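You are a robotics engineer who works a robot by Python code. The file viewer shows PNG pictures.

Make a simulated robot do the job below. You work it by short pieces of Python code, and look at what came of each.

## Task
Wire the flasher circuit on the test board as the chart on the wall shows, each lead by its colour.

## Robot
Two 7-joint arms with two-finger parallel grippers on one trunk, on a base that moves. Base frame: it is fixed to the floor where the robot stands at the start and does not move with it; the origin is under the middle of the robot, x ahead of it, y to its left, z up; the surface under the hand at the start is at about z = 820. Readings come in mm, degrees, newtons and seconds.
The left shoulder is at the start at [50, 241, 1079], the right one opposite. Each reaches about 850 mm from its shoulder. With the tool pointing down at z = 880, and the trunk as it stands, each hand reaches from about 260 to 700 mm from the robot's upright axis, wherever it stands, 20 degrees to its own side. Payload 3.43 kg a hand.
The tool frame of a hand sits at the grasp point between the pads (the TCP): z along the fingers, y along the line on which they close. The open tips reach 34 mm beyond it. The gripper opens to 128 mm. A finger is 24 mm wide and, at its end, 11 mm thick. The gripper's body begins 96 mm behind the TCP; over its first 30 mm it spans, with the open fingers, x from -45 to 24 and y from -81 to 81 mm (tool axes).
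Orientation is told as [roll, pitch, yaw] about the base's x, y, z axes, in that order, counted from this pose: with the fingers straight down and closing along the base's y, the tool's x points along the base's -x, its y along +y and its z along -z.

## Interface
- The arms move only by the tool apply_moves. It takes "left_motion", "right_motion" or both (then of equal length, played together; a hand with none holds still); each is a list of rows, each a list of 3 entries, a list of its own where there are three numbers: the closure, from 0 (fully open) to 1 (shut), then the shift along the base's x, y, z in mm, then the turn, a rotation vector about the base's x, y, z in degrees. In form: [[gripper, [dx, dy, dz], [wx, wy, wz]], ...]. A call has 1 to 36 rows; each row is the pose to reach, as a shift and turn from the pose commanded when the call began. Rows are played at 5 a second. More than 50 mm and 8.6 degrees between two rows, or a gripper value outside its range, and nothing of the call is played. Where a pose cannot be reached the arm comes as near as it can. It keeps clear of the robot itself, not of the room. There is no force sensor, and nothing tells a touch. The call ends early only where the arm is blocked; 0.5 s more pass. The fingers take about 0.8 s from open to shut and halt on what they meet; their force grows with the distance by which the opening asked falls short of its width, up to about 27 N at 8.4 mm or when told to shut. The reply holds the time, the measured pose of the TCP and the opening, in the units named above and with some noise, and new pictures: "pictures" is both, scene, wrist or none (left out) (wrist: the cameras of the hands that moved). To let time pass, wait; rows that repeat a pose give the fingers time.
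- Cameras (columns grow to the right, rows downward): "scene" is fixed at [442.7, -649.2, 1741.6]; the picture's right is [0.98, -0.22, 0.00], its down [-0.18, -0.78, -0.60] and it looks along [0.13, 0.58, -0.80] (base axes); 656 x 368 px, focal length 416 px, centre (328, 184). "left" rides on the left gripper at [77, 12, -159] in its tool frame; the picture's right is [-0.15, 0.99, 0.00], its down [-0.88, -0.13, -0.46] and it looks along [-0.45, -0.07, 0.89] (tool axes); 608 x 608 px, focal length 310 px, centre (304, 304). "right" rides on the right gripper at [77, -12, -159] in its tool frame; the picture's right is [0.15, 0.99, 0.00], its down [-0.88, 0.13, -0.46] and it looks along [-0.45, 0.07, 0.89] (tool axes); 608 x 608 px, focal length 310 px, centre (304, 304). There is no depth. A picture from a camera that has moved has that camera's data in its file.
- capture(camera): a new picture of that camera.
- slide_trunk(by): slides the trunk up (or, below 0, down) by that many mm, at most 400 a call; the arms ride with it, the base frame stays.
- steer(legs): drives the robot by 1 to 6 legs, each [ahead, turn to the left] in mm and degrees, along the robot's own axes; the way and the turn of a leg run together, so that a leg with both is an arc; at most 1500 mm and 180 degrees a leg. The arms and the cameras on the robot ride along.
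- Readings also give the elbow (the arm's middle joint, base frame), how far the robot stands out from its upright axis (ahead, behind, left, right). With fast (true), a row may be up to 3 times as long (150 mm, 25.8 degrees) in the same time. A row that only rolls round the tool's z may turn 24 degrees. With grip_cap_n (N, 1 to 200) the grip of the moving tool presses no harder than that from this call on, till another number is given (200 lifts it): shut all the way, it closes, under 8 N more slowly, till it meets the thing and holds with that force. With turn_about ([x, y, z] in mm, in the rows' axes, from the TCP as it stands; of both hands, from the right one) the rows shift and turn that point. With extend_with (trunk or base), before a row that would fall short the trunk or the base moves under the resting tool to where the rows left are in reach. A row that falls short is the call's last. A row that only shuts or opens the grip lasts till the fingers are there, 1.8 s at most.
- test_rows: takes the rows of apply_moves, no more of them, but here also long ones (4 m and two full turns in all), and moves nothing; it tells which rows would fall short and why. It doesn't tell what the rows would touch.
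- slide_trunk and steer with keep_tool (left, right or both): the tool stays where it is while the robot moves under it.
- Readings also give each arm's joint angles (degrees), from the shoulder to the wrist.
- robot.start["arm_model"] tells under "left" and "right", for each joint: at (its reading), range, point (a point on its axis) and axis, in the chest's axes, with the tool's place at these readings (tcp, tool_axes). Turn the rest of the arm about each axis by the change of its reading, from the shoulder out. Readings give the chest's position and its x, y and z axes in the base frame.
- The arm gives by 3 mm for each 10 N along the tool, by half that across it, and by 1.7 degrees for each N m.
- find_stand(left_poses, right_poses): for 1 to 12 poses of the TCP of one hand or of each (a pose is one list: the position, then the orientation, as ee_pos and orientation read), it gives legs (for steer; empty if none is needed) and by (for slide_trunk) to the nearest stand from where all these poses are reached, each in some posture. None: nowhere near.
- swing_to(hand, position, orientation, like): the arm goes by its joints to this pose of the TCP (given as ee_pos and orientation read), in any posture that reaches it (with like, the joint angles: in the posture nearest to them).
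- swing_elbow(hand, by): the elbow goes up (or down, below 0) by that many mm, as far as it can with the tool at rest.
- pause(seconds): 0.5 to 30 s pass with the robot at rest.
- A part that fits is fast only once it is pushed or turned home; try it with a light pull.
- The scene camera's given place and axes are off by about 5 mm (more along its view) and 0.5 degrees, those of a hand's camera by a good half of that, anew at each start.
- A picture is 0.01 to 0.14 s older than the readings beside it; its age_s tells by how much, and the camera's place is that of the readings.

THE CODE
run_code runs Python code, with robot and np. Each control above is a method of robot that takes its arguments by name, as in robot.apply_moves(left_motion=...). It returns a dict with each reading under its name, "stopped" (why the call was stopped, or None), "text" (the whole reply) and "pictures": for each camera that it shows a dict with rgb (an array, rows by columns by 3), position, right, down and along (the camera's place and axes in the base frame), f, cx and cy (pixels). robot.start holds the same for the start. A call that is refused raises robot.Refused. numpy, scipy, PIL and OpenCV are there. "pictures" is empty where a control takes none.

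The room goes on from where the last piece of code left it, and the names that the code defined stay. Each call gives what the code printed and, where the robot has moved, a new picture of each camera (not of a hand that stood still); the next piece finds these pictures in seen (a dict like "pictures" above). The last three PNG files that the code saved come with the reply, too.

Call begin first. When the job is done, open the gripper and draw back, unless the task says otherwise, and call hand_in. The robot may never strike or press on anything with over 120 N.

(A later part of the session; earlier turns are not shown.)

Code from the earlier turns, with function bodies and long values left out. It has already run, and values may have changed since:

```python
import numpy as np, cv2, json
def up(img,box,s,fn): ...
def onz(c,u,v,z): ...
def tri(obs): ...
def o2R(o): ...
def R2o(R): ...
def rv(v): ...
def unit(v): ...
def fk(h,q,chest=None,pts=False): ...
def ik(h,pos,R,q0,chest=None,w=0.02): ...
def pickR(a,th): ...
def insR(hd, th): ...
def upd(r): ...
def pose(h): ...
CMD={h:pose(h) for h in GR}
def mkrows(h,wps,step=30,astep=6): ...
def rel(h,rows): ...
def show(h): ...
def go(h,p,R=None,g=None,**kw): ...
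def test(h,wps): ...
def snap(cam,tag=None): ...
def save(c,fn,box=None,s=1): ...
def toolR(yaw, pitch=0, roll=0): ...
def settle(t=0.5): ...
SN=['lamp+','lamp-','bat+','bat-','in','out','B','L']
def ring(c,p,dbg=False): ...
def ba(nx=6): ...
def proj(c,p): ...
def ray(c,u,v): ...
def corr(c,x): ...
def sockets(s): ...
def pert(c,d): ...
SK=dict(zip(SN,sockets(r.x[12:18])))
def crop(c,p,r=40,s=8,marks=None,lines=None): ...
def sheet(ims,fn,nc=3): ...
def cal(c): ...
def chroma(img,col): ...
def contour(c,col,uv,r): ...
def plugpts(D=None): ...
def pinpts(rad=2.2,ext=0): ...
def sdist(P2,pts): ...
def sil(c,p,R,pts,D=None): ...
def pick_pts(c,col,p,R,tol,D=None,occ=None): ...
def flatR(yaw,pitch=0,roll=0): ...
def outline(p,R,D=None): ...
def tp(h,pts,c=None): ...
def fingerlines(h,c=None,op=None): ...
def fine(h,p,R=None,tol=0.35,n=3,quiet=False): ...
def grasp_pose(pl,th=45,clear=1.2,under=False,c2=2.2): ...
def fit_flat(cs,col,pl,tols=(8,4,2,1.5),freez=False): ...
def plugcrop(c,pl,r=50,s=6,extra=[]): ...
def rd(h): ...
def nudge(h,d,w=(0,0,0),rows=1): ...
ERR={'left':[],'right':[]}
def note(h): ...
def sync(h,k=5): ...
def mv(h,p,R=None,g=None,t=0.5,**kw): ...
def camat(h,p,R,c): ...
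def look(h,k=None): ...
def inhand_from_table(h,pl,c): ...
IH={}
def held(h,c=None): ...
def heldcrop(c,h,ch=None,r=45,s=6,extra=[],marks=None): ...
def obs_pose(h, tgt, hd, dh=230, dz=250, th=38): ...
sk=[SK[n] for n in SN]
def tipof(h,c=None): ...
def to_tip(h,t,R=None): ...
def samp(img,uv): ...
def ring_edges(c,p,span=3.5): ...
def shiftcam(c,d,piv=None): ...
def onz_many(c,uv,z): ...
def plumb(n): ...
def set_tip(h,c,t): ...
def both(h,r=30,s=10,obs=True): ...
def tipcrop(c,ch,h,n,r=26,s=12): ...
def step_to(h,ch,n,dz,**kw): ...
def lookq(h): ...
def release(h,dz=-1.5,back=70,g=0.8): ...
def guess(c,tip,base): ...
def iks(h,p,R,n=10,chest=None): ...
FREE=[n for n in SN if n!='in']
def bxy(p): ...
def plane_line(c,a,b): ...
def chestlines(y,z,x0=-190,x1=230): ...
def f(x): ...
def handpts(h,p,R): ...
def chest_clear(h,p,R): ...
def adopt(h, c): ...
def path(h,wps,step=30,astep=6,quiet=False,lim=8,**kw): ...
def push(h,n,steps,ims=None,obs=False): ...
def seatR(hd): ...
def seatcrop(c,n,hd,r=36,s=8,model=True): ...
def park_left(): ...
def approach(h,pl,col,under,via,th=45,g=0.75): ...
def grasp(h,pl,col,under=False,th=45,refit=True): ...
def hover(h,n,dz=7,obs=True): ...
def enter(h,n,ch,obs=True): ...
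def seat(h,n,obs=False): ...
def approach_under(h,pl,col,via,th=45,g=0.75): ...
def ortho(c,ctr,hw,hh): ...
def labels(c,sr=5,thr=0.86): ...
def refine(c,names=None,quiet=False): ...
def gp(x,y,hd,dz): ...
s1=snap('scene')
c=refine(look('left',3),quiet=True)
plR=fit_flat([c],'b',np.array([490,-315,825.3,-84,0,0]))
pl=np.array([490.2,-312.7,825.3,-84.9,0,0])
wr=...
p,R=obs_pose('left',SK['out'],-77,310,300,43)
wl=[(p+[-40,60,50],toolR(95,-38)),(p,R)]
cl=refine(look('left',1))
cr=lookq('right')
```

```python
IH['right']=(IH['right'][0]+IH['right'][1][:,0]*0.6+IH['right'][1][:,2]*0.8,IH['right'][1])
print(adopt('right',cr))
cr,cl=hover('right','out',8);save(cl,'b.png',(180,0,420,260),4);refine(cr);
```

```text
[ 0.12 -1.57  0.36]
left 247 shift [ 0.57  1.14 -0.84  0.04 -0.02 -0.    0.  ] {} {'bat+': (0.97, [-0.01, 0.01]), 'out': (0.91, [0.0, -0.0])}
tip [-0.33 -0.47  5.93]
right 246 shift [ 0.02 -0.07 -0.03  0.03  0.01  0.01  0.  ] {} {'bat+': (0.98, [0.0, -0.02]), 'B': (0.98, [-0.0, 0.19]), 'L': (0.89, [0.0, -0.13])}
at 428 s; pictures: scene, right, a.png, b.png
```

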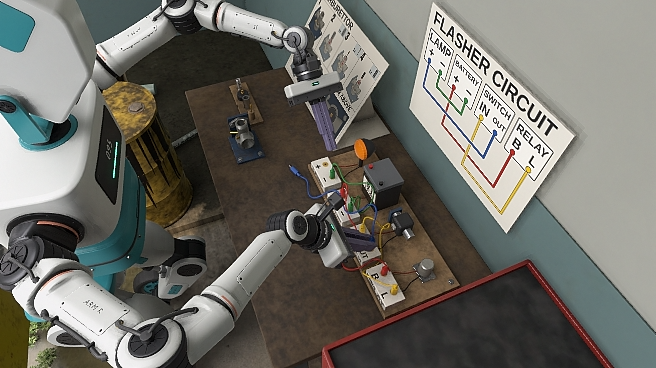

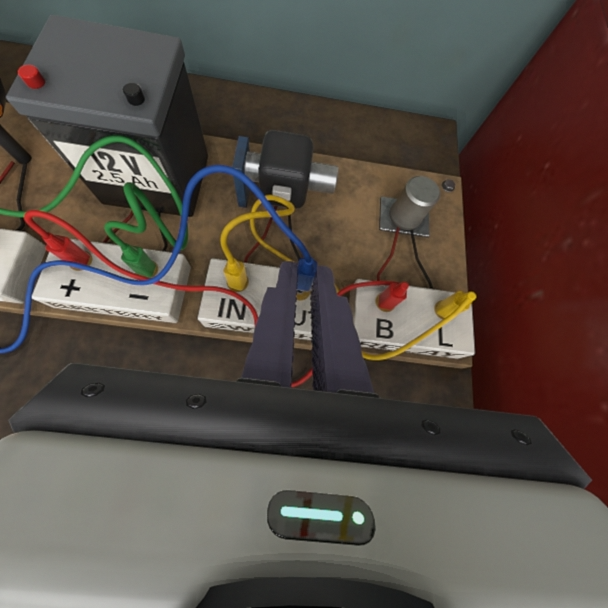

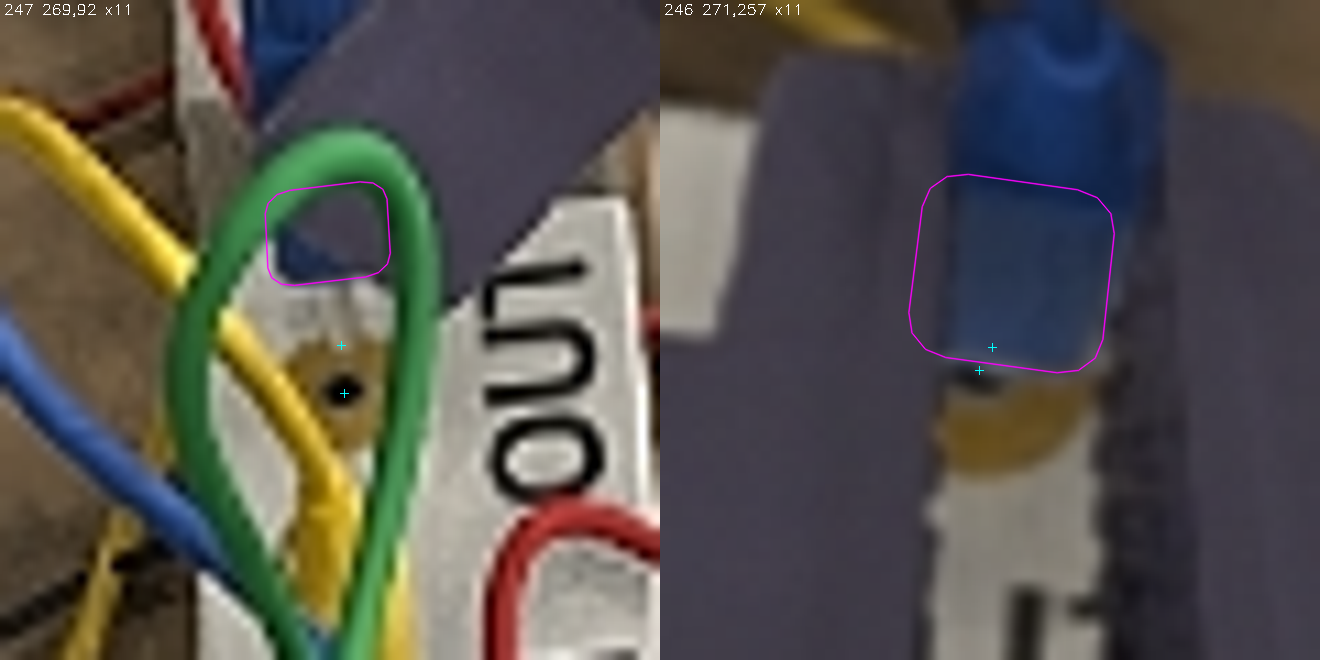

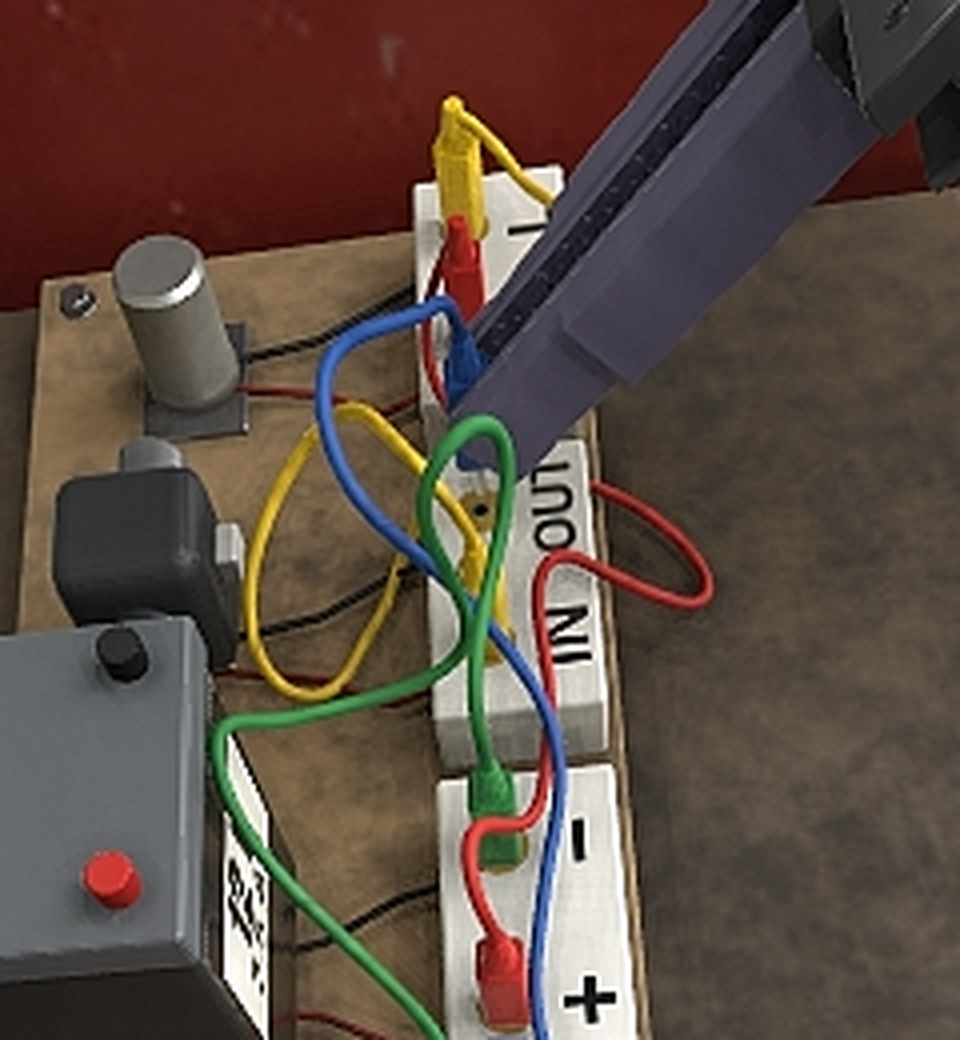

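```python
cr=enter('right','out',cr)
```

```text
move [ 0.33  0.47 -3.93]
right at [ 634.82 -220.68  911.22] err [-0.32  1.38 -1.52 -0.07 -0.01 -0.07] open 10.8 chest z 1086.5
tip [-0.13  0.48  2.5 ]
right at [ 634.92 -221.07  910.22] err [ 0.98  0.77 -0.62 -0.07 -0.01 -0.07] open 10.8 chest z 1086.5
right at [ 634.92 -221.07  904.72] err [ 0.18  0.67 -0.62  0.19 -0.27  0.24] open 10.8 chest z 1086.5
tip [ 0.53  0.49 -2.82]
at 432 s; pictures: scene, right, a.png
```

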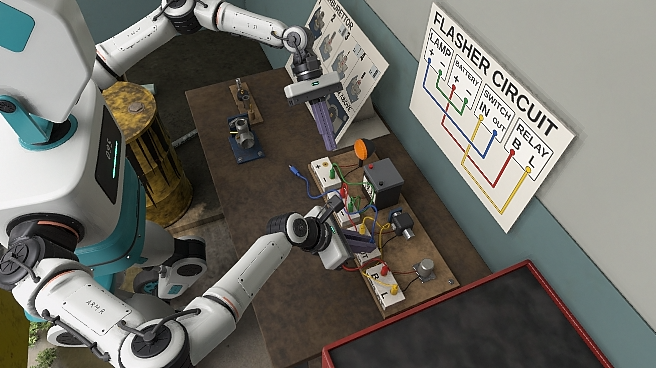

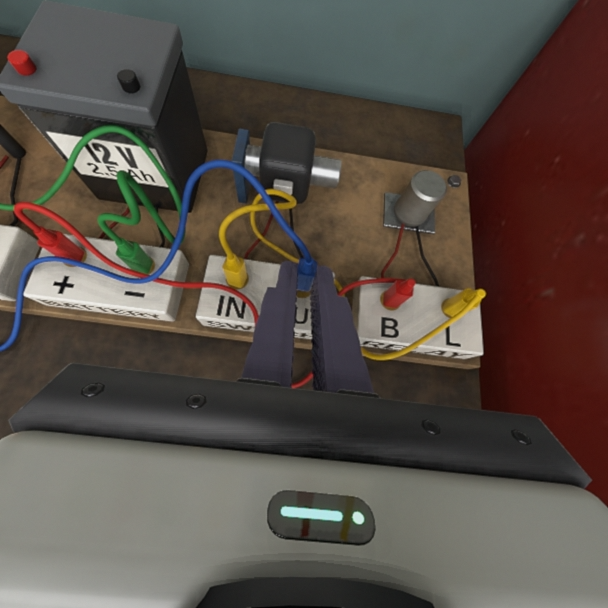

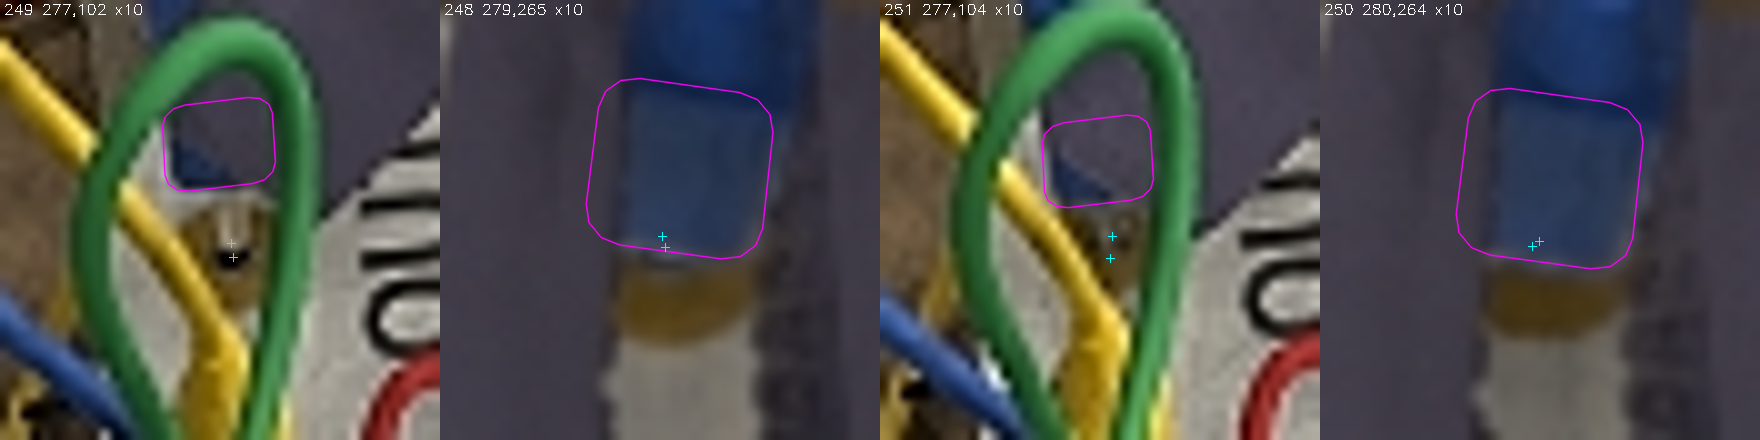

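```python
FREE.remove('out');ok=seat('right','out',True);print(ok)
```

```text
cmd tip [ 0.43  0.08 -6.44] seen [ 0.52  0.49 -6.54] read [-0.02  0.47 -0.32] open 10.8
cmd tip [  0.43   0.08 -10.44] seen [ 0.52  0.49 -7.73] read [0.68 0.37 3.88] open 10.8
cmd tip [  0.43   0.08 -13.44] seen [ 0.45  0.47 -9.01] read [-0.62  0.97  4.38] open 10.8
cmd tip [  0.43   0.08 -15.44] seen [  0.49   0.43 -11.98] read [-0.92  0.77  3.28] open 10.8
cmd tip [  0.43   0.08 -16.94] seen [  0.45   0.46 -12.97] read [-1.22  0.77  3.98] open 10.8
cmd tip [  0.43   0.08 -18.44] seen [  0.46   0.43 -13.29] read [-1.22  0.77  5.18] open 10.8
cmd tip [  0.43   0.08 -19.94] seen [  0.45   0.43 -13.39] read [-0.72 -0.13  6.78] open 10.8
bottomed -13.387001802924146 lag 6.931213318830828
cmd tip [  0.43   0.08 -11.51] seen [  0.49   0.49 -13.05] read [-0.32 -0.23 -1.35] open 10.8
cmd tip [  0.43   0.08 -17.01] seen [  0.45   0.43 -13.29] read [-0.62 -0.23  3.95] open 10.8
cmd tip [  0.43   0.08 -13.01] seen [  0.49   0.46 -13.11] read [-0.32 -0.23  0.15] open 10.8
True
at 444 s; pictures: scene, right, a.png
```

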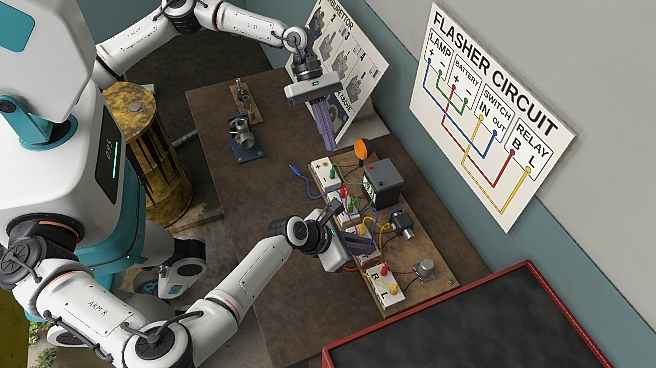

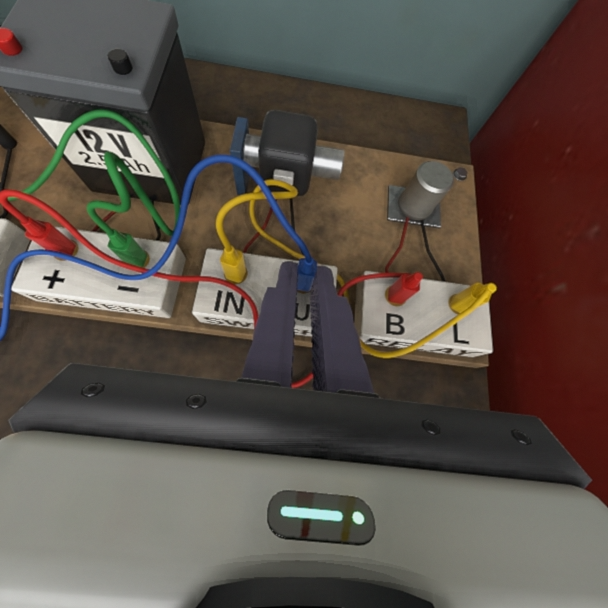

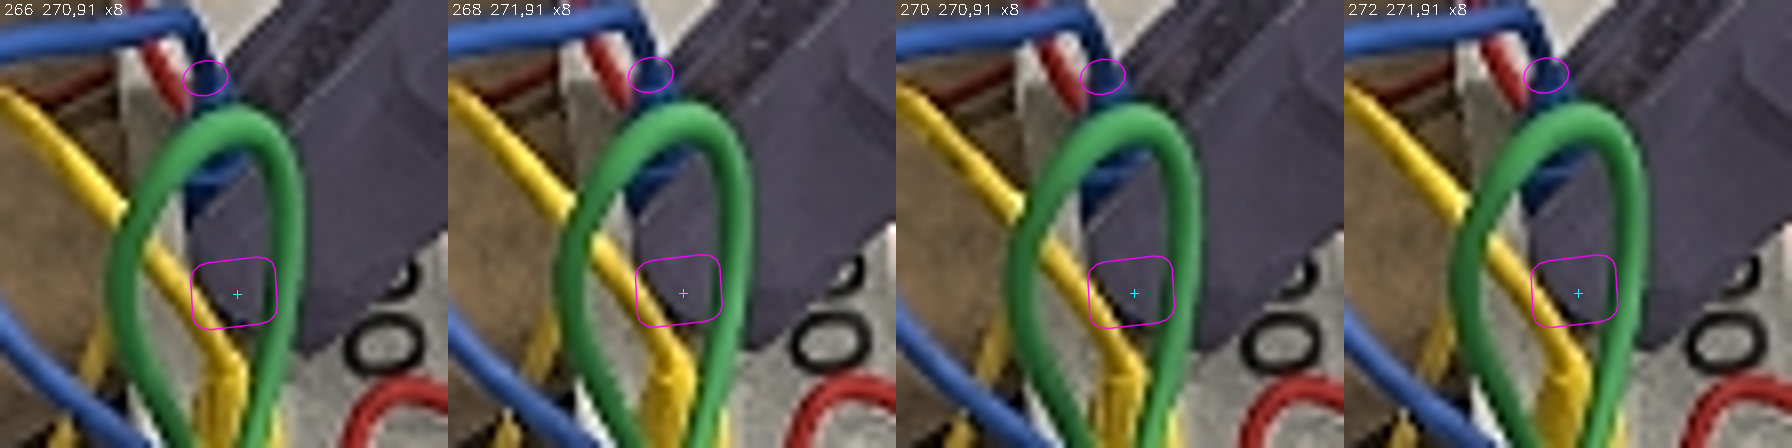

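```python
release('right',dz=0,back=80,g=0.82)
cl=refine(look('left',1),quiet=True);cr=refine(look('right',1),quiet=True)
sheet([seatcrop(cl,'out',9.5),seatcrop(cr,'out',9.5,model=False),seatcrop(cr,'out',9.5)],'a.png',3)
wl=[(CMD['left'][0]+[-30,50,50],None),((470,250,1060),toolR(80,-25))]
path('left',wl);settle();ERR['left']=[];note('left')
cl=refine(look('left',1));save(cl,'b.png',(0,0,400,300),3)
```

```text
right at [ 579.13 -230.41  950.72] err [ 0.57  0.91 -0.32 -0.14  0.38  0.13] open 23.6 chest z 1085.0
left pos [ 471.7  250.6 1060.1] ori [0.1, 25.2, 79.9] err [1.7 0.6 0.1] [-0.2  0.1 -0.1] open 0.0 q [127.8, 50.8, -112.6, 81.4, -44.5, 92.6, -69.2] elb [219.4, 468.1, 1207.6] chest [-0.3, -0.2, 1085.3]
left 275 shift [ 0.04 -0.42 -1.03 -0.02  0.04 -0.01 -0.03] {'lamp+': 40} {'lamp+': (0.99, [-0.06, 0.03]), 'lamp-': (0.98, [-0.04, 0.03]), 'bat+': (0.98, [0.02, -0.01])}
at 452 s; pictures: scene, right, left, a.png, b.png
```

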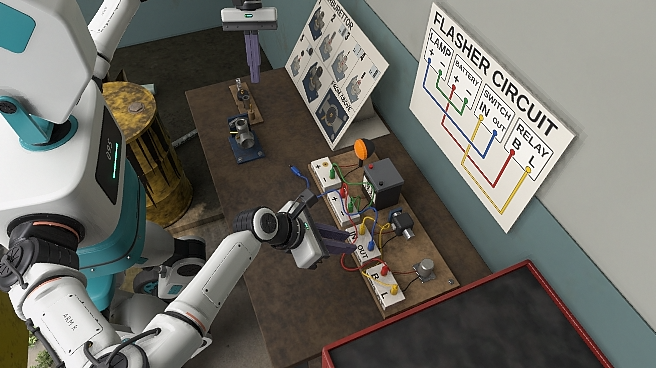

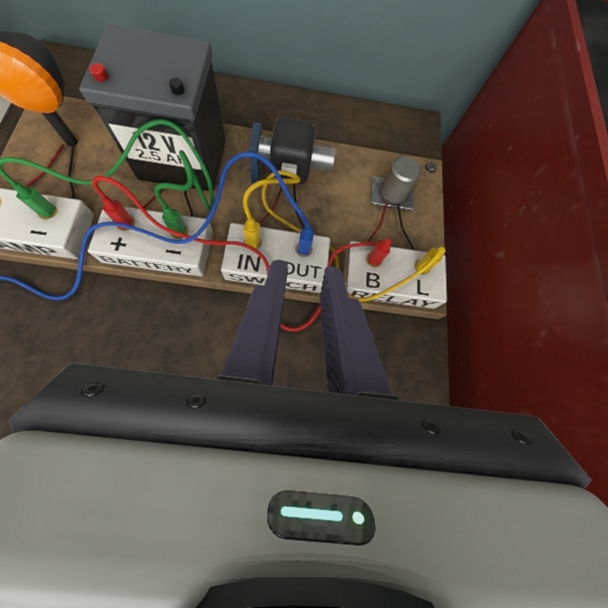

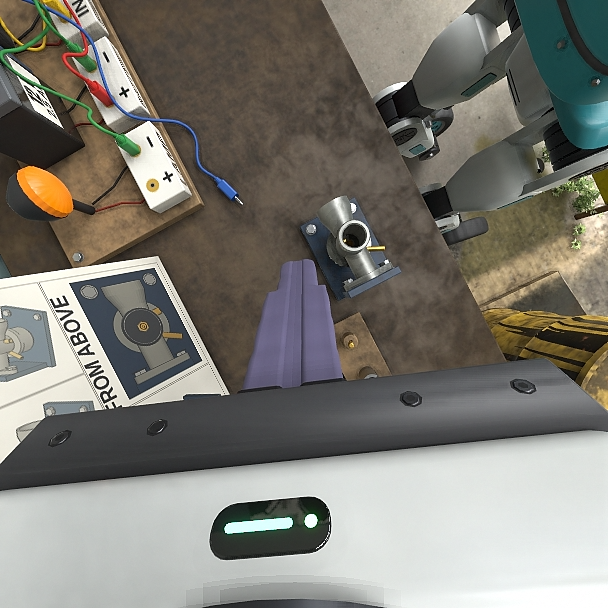

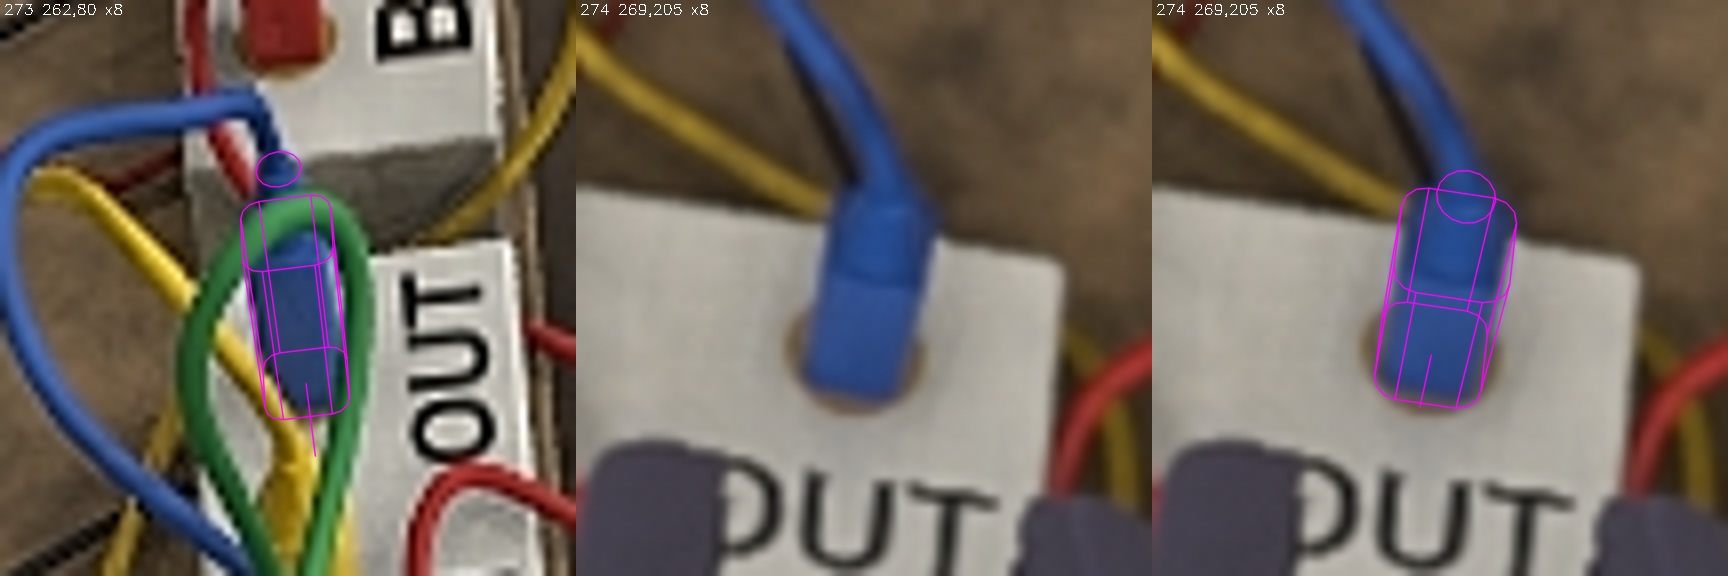

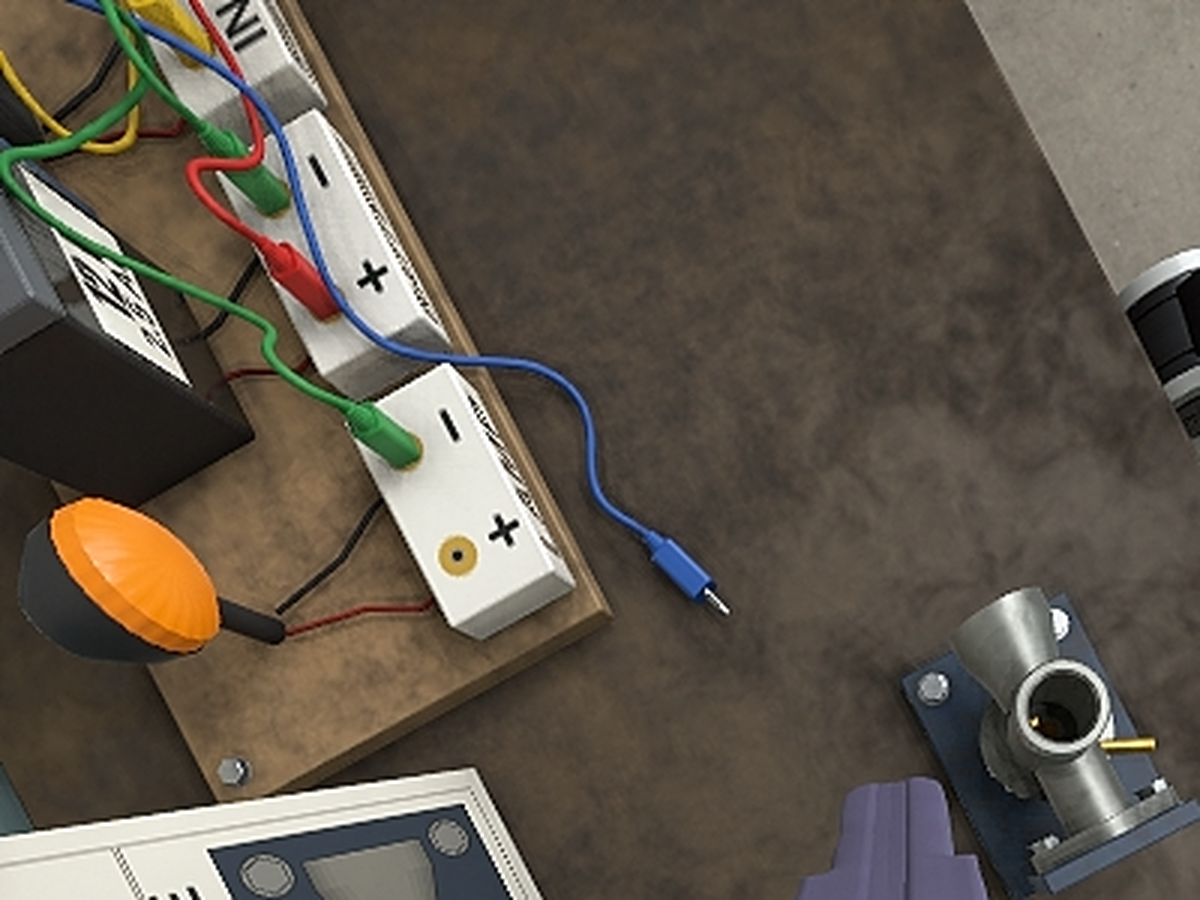

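```python
pl=guess(cl,(243,204.5),(215.5,179));pl=fit_flat([cl],'b',pl)
path('left',[((440,340,1090),toolR(70,-15))],quiet=True)
pl=approach('right',pl,'b',False,[((520,-170,1030),toolR(215,-35)),((500,0,1020),toolR(265,-20))],th=12)
```

```text
len 49.84064940626286
fit [527.97  93.83 116.81 825.3 ] n [67] rms 0.17
every row is in reach
right pos [536.   76.  926.2] ori [0.2, 12.0, -63.1] err [-1.44  0.91  0.35] [ 0.1 -0.2  0. ] open 31.6 q [101.4, -6.9, -98.9, 43.7, -63.9, 86.5, -67.2] elb [349.5, -184.7, 1145.1] chest [-0.6, -1.1, 1086.2]
right at [537.44  75.09 895.85] err [-1.44 -0.19 -1.15 -0.09 -0.05 -0.11] open 31.6 chest z 1086.2
fit [526.56  93.78 117.45 825.3 ] n [110] rms 0.18
right at [536.24  75.14 877.85] err [-0.14 -0.34 -0.35  0.   -0.22 -0.09] open 31.6 chest z 1086.2
fit [527.38  93.66 117.99 825.3 ] n [118] rms 0.17
right at [537.24  75.11 865.85] err [ 0.46 -0.41  0.35 -0.04 -0.35 -0.35] open 31.6 chest z 1086.2
fit [527.42  93.76 117.92 825.3 ] n [126] rms 0.22
at 462 s; pictures: scene, right, left, a.png
```

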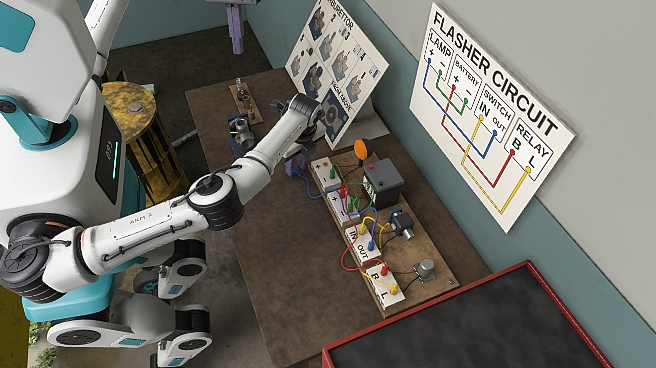

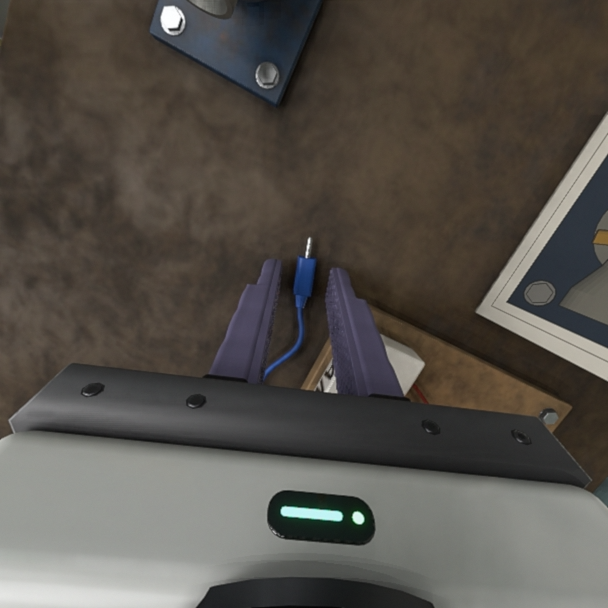

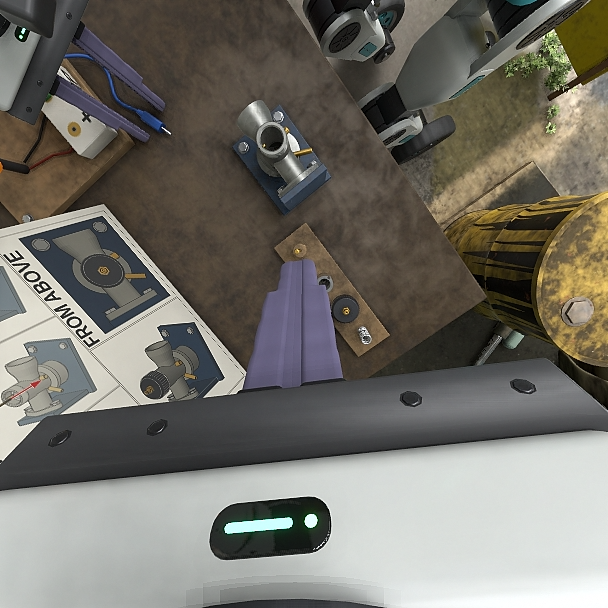

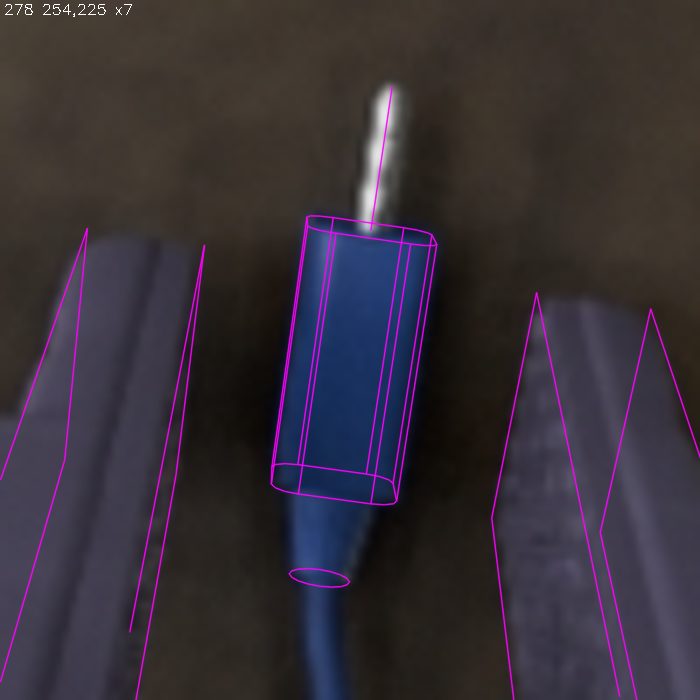

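```python
grasp('right',pl,'b',th=12)
def gp2(x,y,hd,dz,th):
    p,R=grasp_pose(np.array([x,y,825.3,hd,0,0]),th,c2=2.6);return p+[0,0,dz],R
path('right',[gp2(482,55,94,15,12)],step=10,astep=4)
p,R=gp2(482,55,94,0.3,12);mv('right',p,R,step=5);mv('right',p,R,g=0.75);mv('right',p+[0,0,45],R,step=12)
c=look('right',3);pl=fit_flat([c],'b',np.array([482,55,825.3,94,0,0]));sheet([plugcrop(c,pl,50,7)],'a.png',1)
p,R=grasp_pose(pl,45);print(np.array([bxy(x) for x in handpts('right',p,R)]).max(0))
```

```text
right at [537.44  74.84 858.85] err [ 1.66  1.86  0.35 -0.09 -0.27 -0.16] open 31.6 chest z 1086.2
right at [537.44  74.84 855.85] err [ 1.06  1.06  0.55 -0.09 -0.27 -0.26] open 31.6 chest z 1086.2
fit [527.63  93.08 117.42 825.3 ] n [129] rms 0.24
in hand [13.95 -1.43 34.45]
right at [537.44  74.84 855.85] err [ 1.06  1.16  0.75 -0.04 -0.35 -0.28] open 10.7 chest z 1086.2
right at [537.44  74.84 885.85] err [ 0.76 -0.34 -0.25 -0.09 -0.27 -0.26] open 10.7 chest z 1086.2
right pos [484.9  34.9 868.9] ori [-0.3, 12.0, -86.1] err [ 1.41  1.25 -1.95] [-0.   0.3 -0. ] open 10.7 q [103.6, 9.9, -106.7, 79.4, -67.5, 68.4, -30.0] elb [348.1, -275.7, 1153.9] chest [0.5, -0.1, 1087.2]
right at [483.49  33.65 856.15] err [ 0.41  0.55  0.95 -0.02  0.29  0.06] open 10.7 chest z 1087.2
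right at [483.49  33.65 856.15] err [ 0.21  0.65  1.05 -0.09 -0.1   0.18] open 31.4 chest z 1087.2
right at [483.49  33.65 901.15] err [ 1.41  1.75  0.05 -0.09 -0.1   0.18] open 31.4 chest z 1087.2
fit [475.87  53.28 117.59 825.3 ] n [108] rms 0.24
[  -3.63  363.51 1082.44]
at 473 s; pictures: scene, right, g.png, a.png
```

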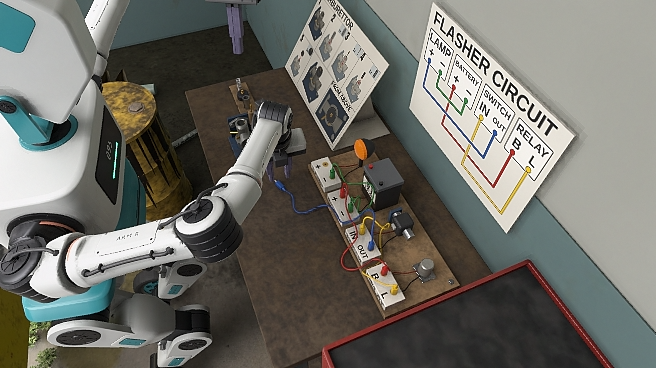

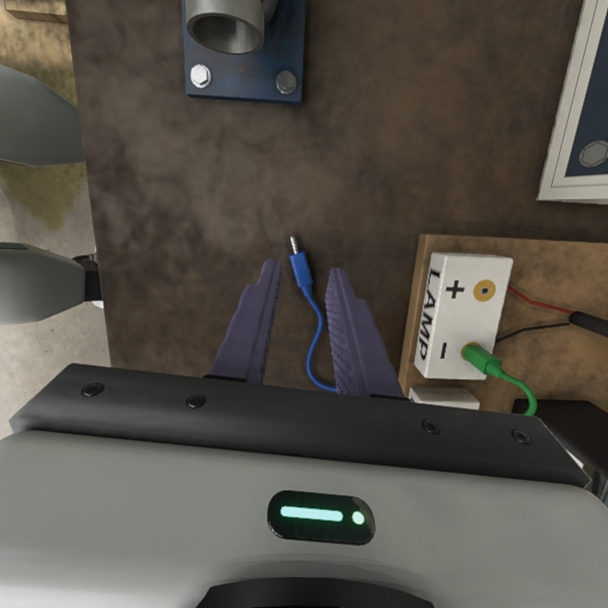

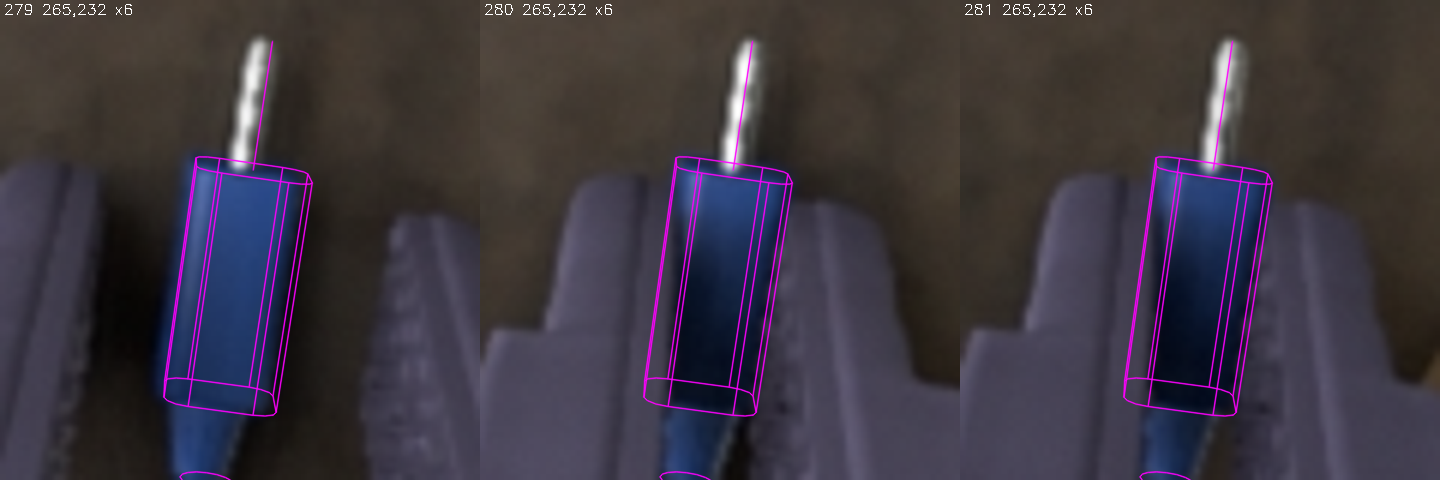

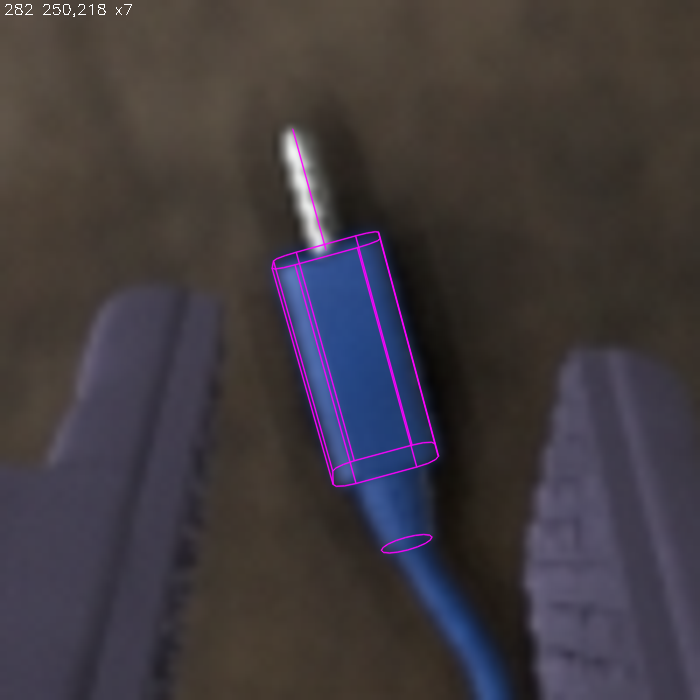

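```python
def plug_clear(h,p,R):
    G=np.array([(x,y,z) for x in np.linspace(-45,24,8) for y in np.linspace(-81,81,17) for z in np.linspace(-96,-160,9)]);G=p+G@R.T
    return min(np.hypot(np.maximum(np.linalg.norm(G[:,:2]-SK[n][:2],axis=1)-9,0),np.maximum(G[:,2]-896,0)).min() for n in SN if n not in FREE)
p,R=grasp_pose(pl,45);print('clearance',plug_clear('right',p,R))
assert plug_clear('right',p,R)>12
pl=approach('right',pl,'b',False,[(CMD['right'][0]+[0,0,30],CMD['right'][1])])
```

```text
clearance 14.5136893861685
every row is in reach
right pos [493.7  23.7 922. ] ori [0.3, 45.2, -61.9] err [ 1.74  1.2  -0.63] [ 0.3 -0.1  0.3] open 31.4 q [88.4, 19.7, -86.6, 65.9, -49.2, 78.5, -75.7] elb [345.9, -326.4, 1079.4] chest [0.3, -0.1, 1087.2]
right at [491.96  22.5  892.63] err [ 0.54  2.2  -2.33 -0.02 -0.17  0.17] open 31.4 chest z 1087.2
fit [477.18  53.71 117.64 825.3 ] n [103] rms 0.22
right at [493.29  22.94 874.63] err [ 1.81  1.06  0.37  0.03 -0.06  0.19] open 31.4 chest z 1087.9
fit [476.97  55.44 117.85 825.3 ] n [110] rms 0.26
right at [493.19  24.74 862.63] err [-0.29  0.36  1.67  0.03 -0.06 -0.02] open 31.4 chest z 1087.9
fit [477.25  54.55 117.7  825.3 ] n [117] rms 0.24
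at 480 s; pictures: scene, right, a.png
```

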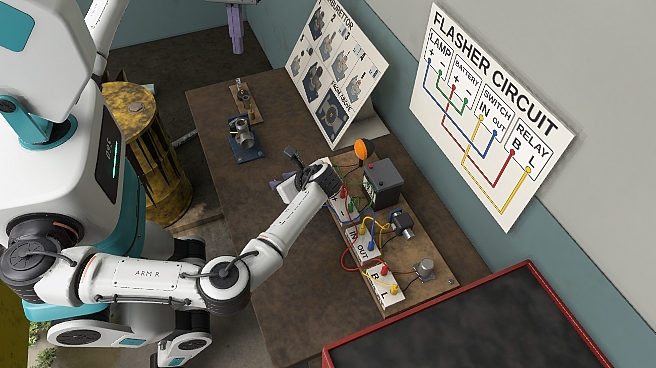

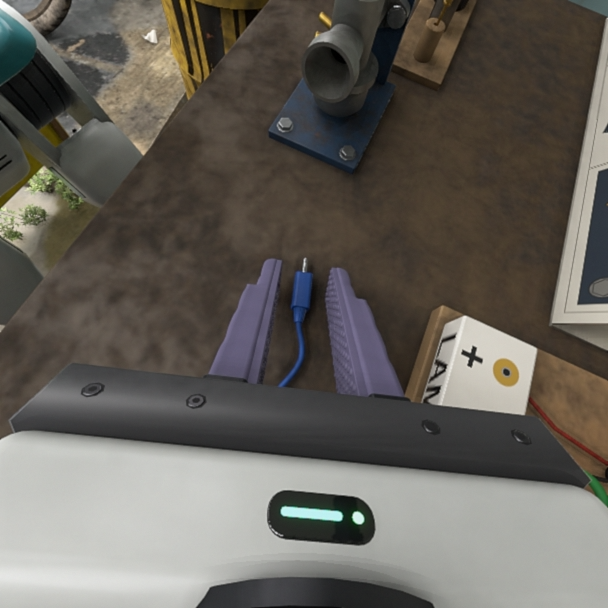

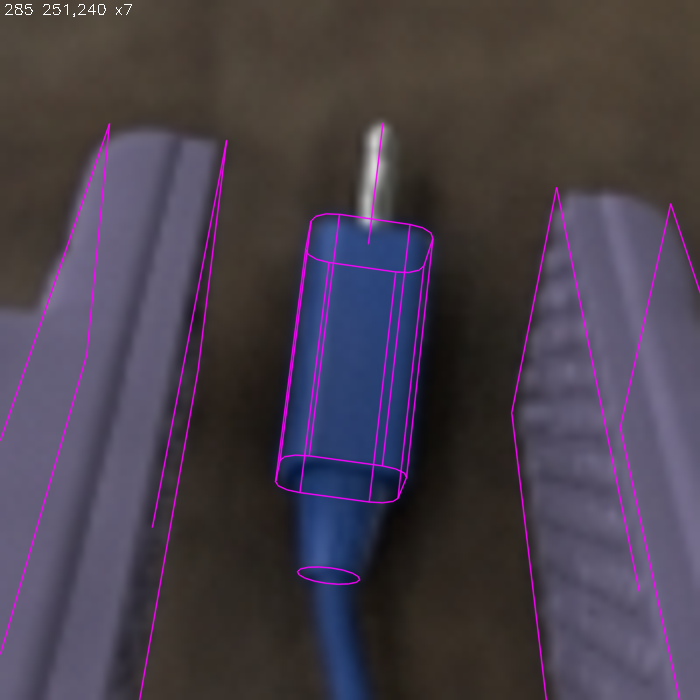

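```python
grasp('right',pl,'b')
R=toolR(9.5,45)
wr=[((500,25,915),toolR(-55,-28)),((515,30,935),toolR(-38,0)),((530,38,940),toolR(-14,25)),(to_tip('right',SK['lamp+']+[-42,-7,35],R),R)]
print([round(plug_clear('right',p,R_)) for g,p,R_ in mkrows('right',wr,20,10)])
test('right',wr);path('right',wr,step=15,astep=5);settle();ERR['right']=[];note('right')
p,R=obs_pose('left',SK['lamp+'],-77,245,258,42);print(p)
wl=[(p+[-40,20,70],toolR(95,-35)),(p,R)]
test('left',wl);path('left',wl);settle();ERR['left']=[];note('left')
cl=refine(look('left',1));cr=lookq('right')
sheet([heldcrop(cl,'right',cr,r=45,s=8,marks=sk),heldcrop(cr,'right',r=45,s=8,marks=sk)],'a.png',2)
```

```text
right at [493.58  23.45 855.63] err [-0.58 -0.75  1.97  0.07 -0.13  0.05] open 31.4 chest z 1087.9
right at [493.58  23.45 852.63] err [ 0.52 -0.95  0.57  0.15 -0.08  0.05] open 31.4 chest z 1087.9
fit [476.29  54.89 117.68 825.3 ] n [124] rms 0.23
in hand [ 5.34 -0.5  45.91]
right at [493.58  23.45 852.63] err [ 0.32 -0.75  0.57 -0.21 -0.03 -0.33] open 10.4 chest z 1087.9
right at [493.58  23.45 882.63] err [-0.18  0.25  0.57 -0.21 -0.03 -0.43] open 10.4 chest z 1087.9
[57, 83, 99, 114, 128, 141, 152, 160, 168, 173, 177, 178, 177, 174]
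every row is in reach
right pos [544.2  46.3 944.8] ori [0.5, -45.0, 8.9] err [-0.38 -1.7   0.75] [ 0.3  0.1 -0.2] open 10.4 q [116.6, 6.5, -113.1, 100.6, -115.1, 63.4, -83.7] elb [330.8, -258.1, 1217.5] chest [0.1, -0.2, 1087.1]
[582.81 254.78 950.28]
every row is in reach
left pos [581.7 254.1 951. ] ori [-0.1, 42.2, 102.8] err [-1.11 -0.68  0.72] [-0.2 -0.1 -0.1] open 0.0 q [107.8, 50.9, -113.1, 69.0, -36.7, 68.1, -71.3] elb [252.9, 471.8, 1142.7] chest [-0.1, -0.3, 1086.6]
left 289 shift [-0.02  0.65 -1.39 -0.06 -0.05  0.02  0.  ] {'lamp+': 40} {'lamp+': (0.98, [0.01, 0.03]), 'lamp-': (0.98, [-0.06, 0.09]), 'bat+': (0.98, [-0.03, -0.02]), 'bat-': (0.97, [0.03, -0.02])}
at 494 s; pictures: scene, right, left, g.png, a.png
```

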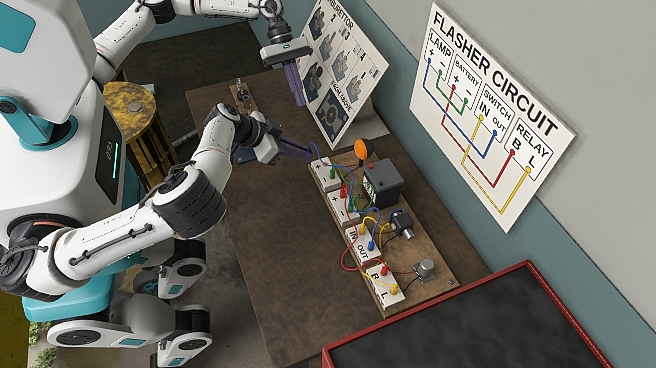

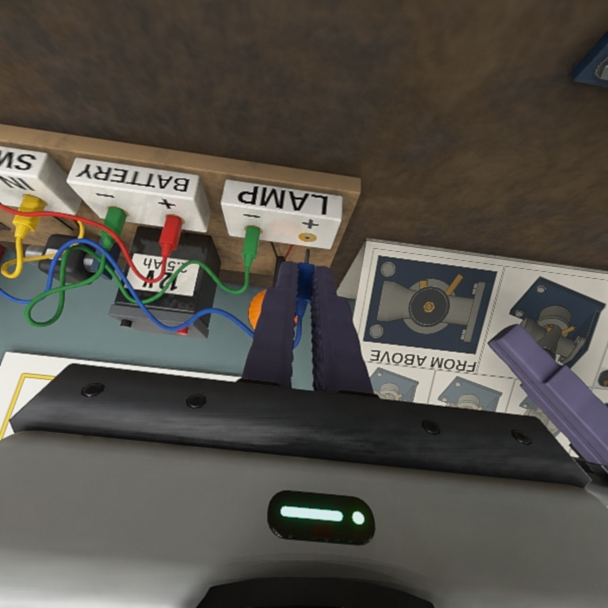

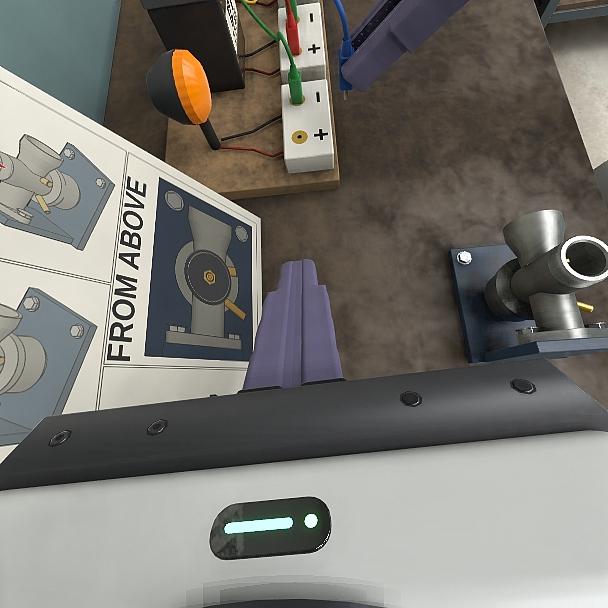

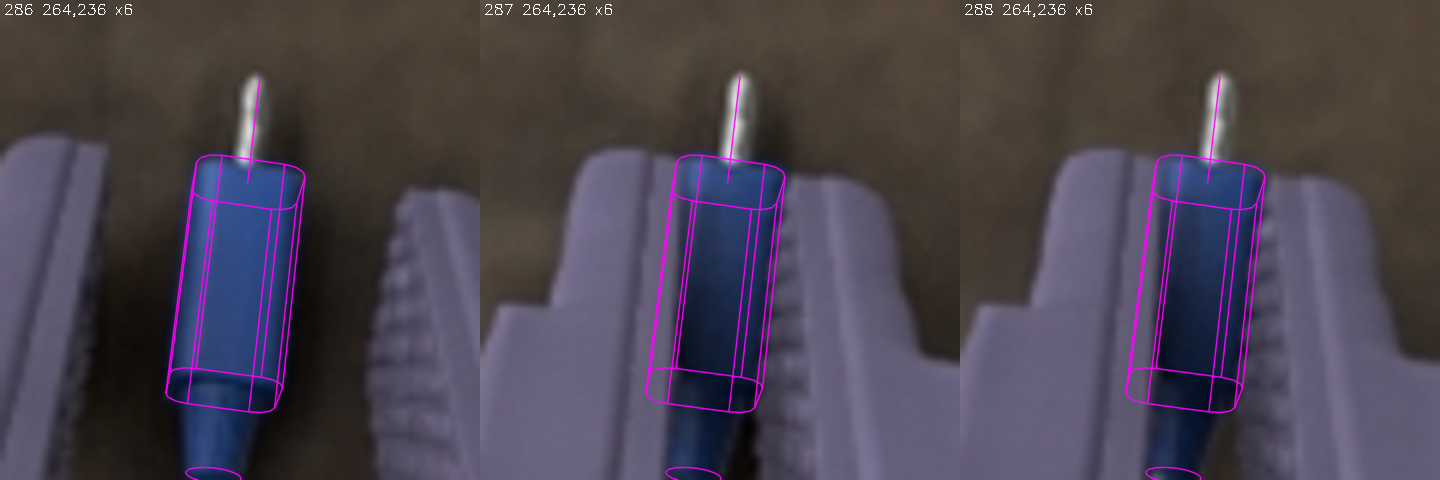

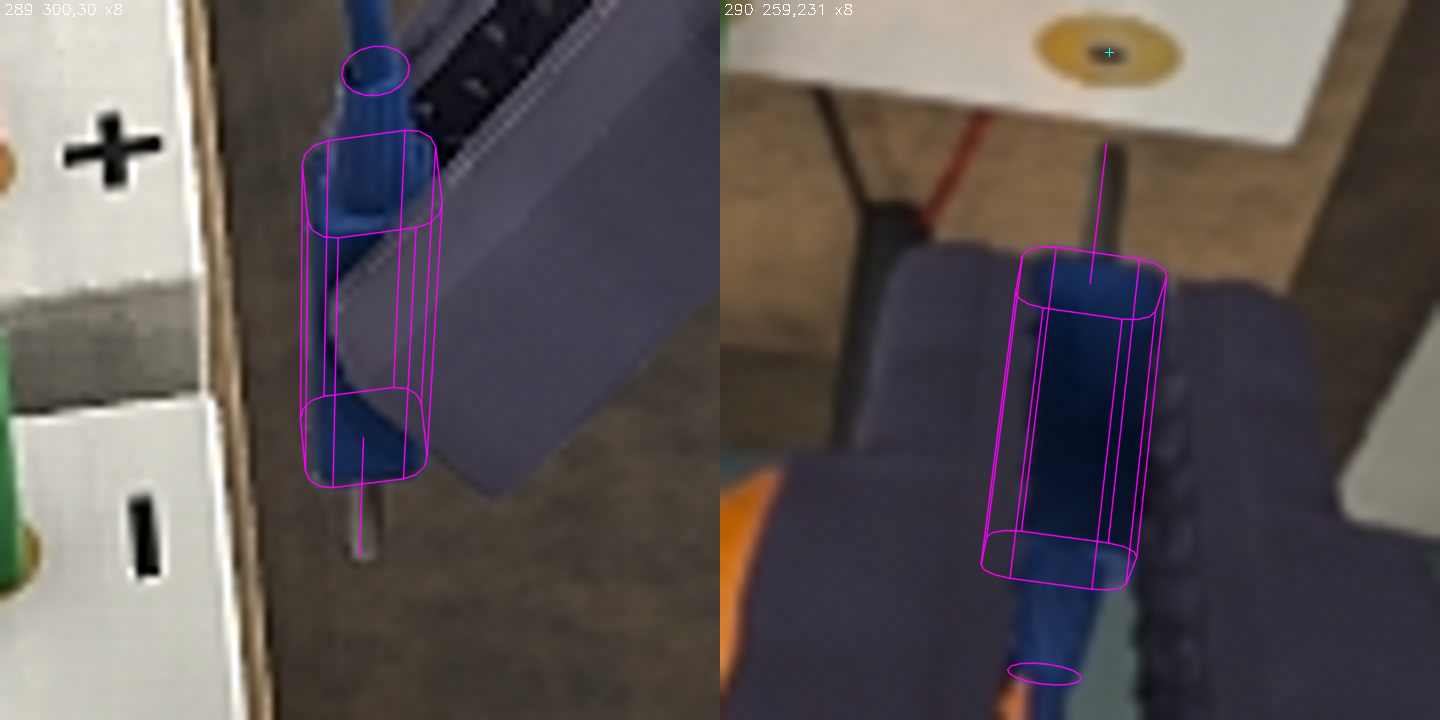

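```python
t,res=tri([(cl,300+365/8,30+558/8),(cr,259+390/8,231+141/8)]);print(res);set_tip('right',cr,t)
print(adopt('right',cr))
cr,cl=hover('right','lamp+',6)
```

```text
[array([-0. , -0.1]), array([ 0.1, -0.1])]
in-hand change [ 0.35  0.31 -0.41]
[-1.77 -1.96 -0.05]
left 292 shift [ 0.02  0.62 -1.39 -0.06 -0.    0.01  0.03] {'lamp+': 38} {'lamp+': (0.89, [-0.08, 0.0]), 'bat-': (0.97, [-0.0, -0.02])}
tip [-0.18  0.85  6.92]
at 496 s; pictures: scene, right, a.png
```

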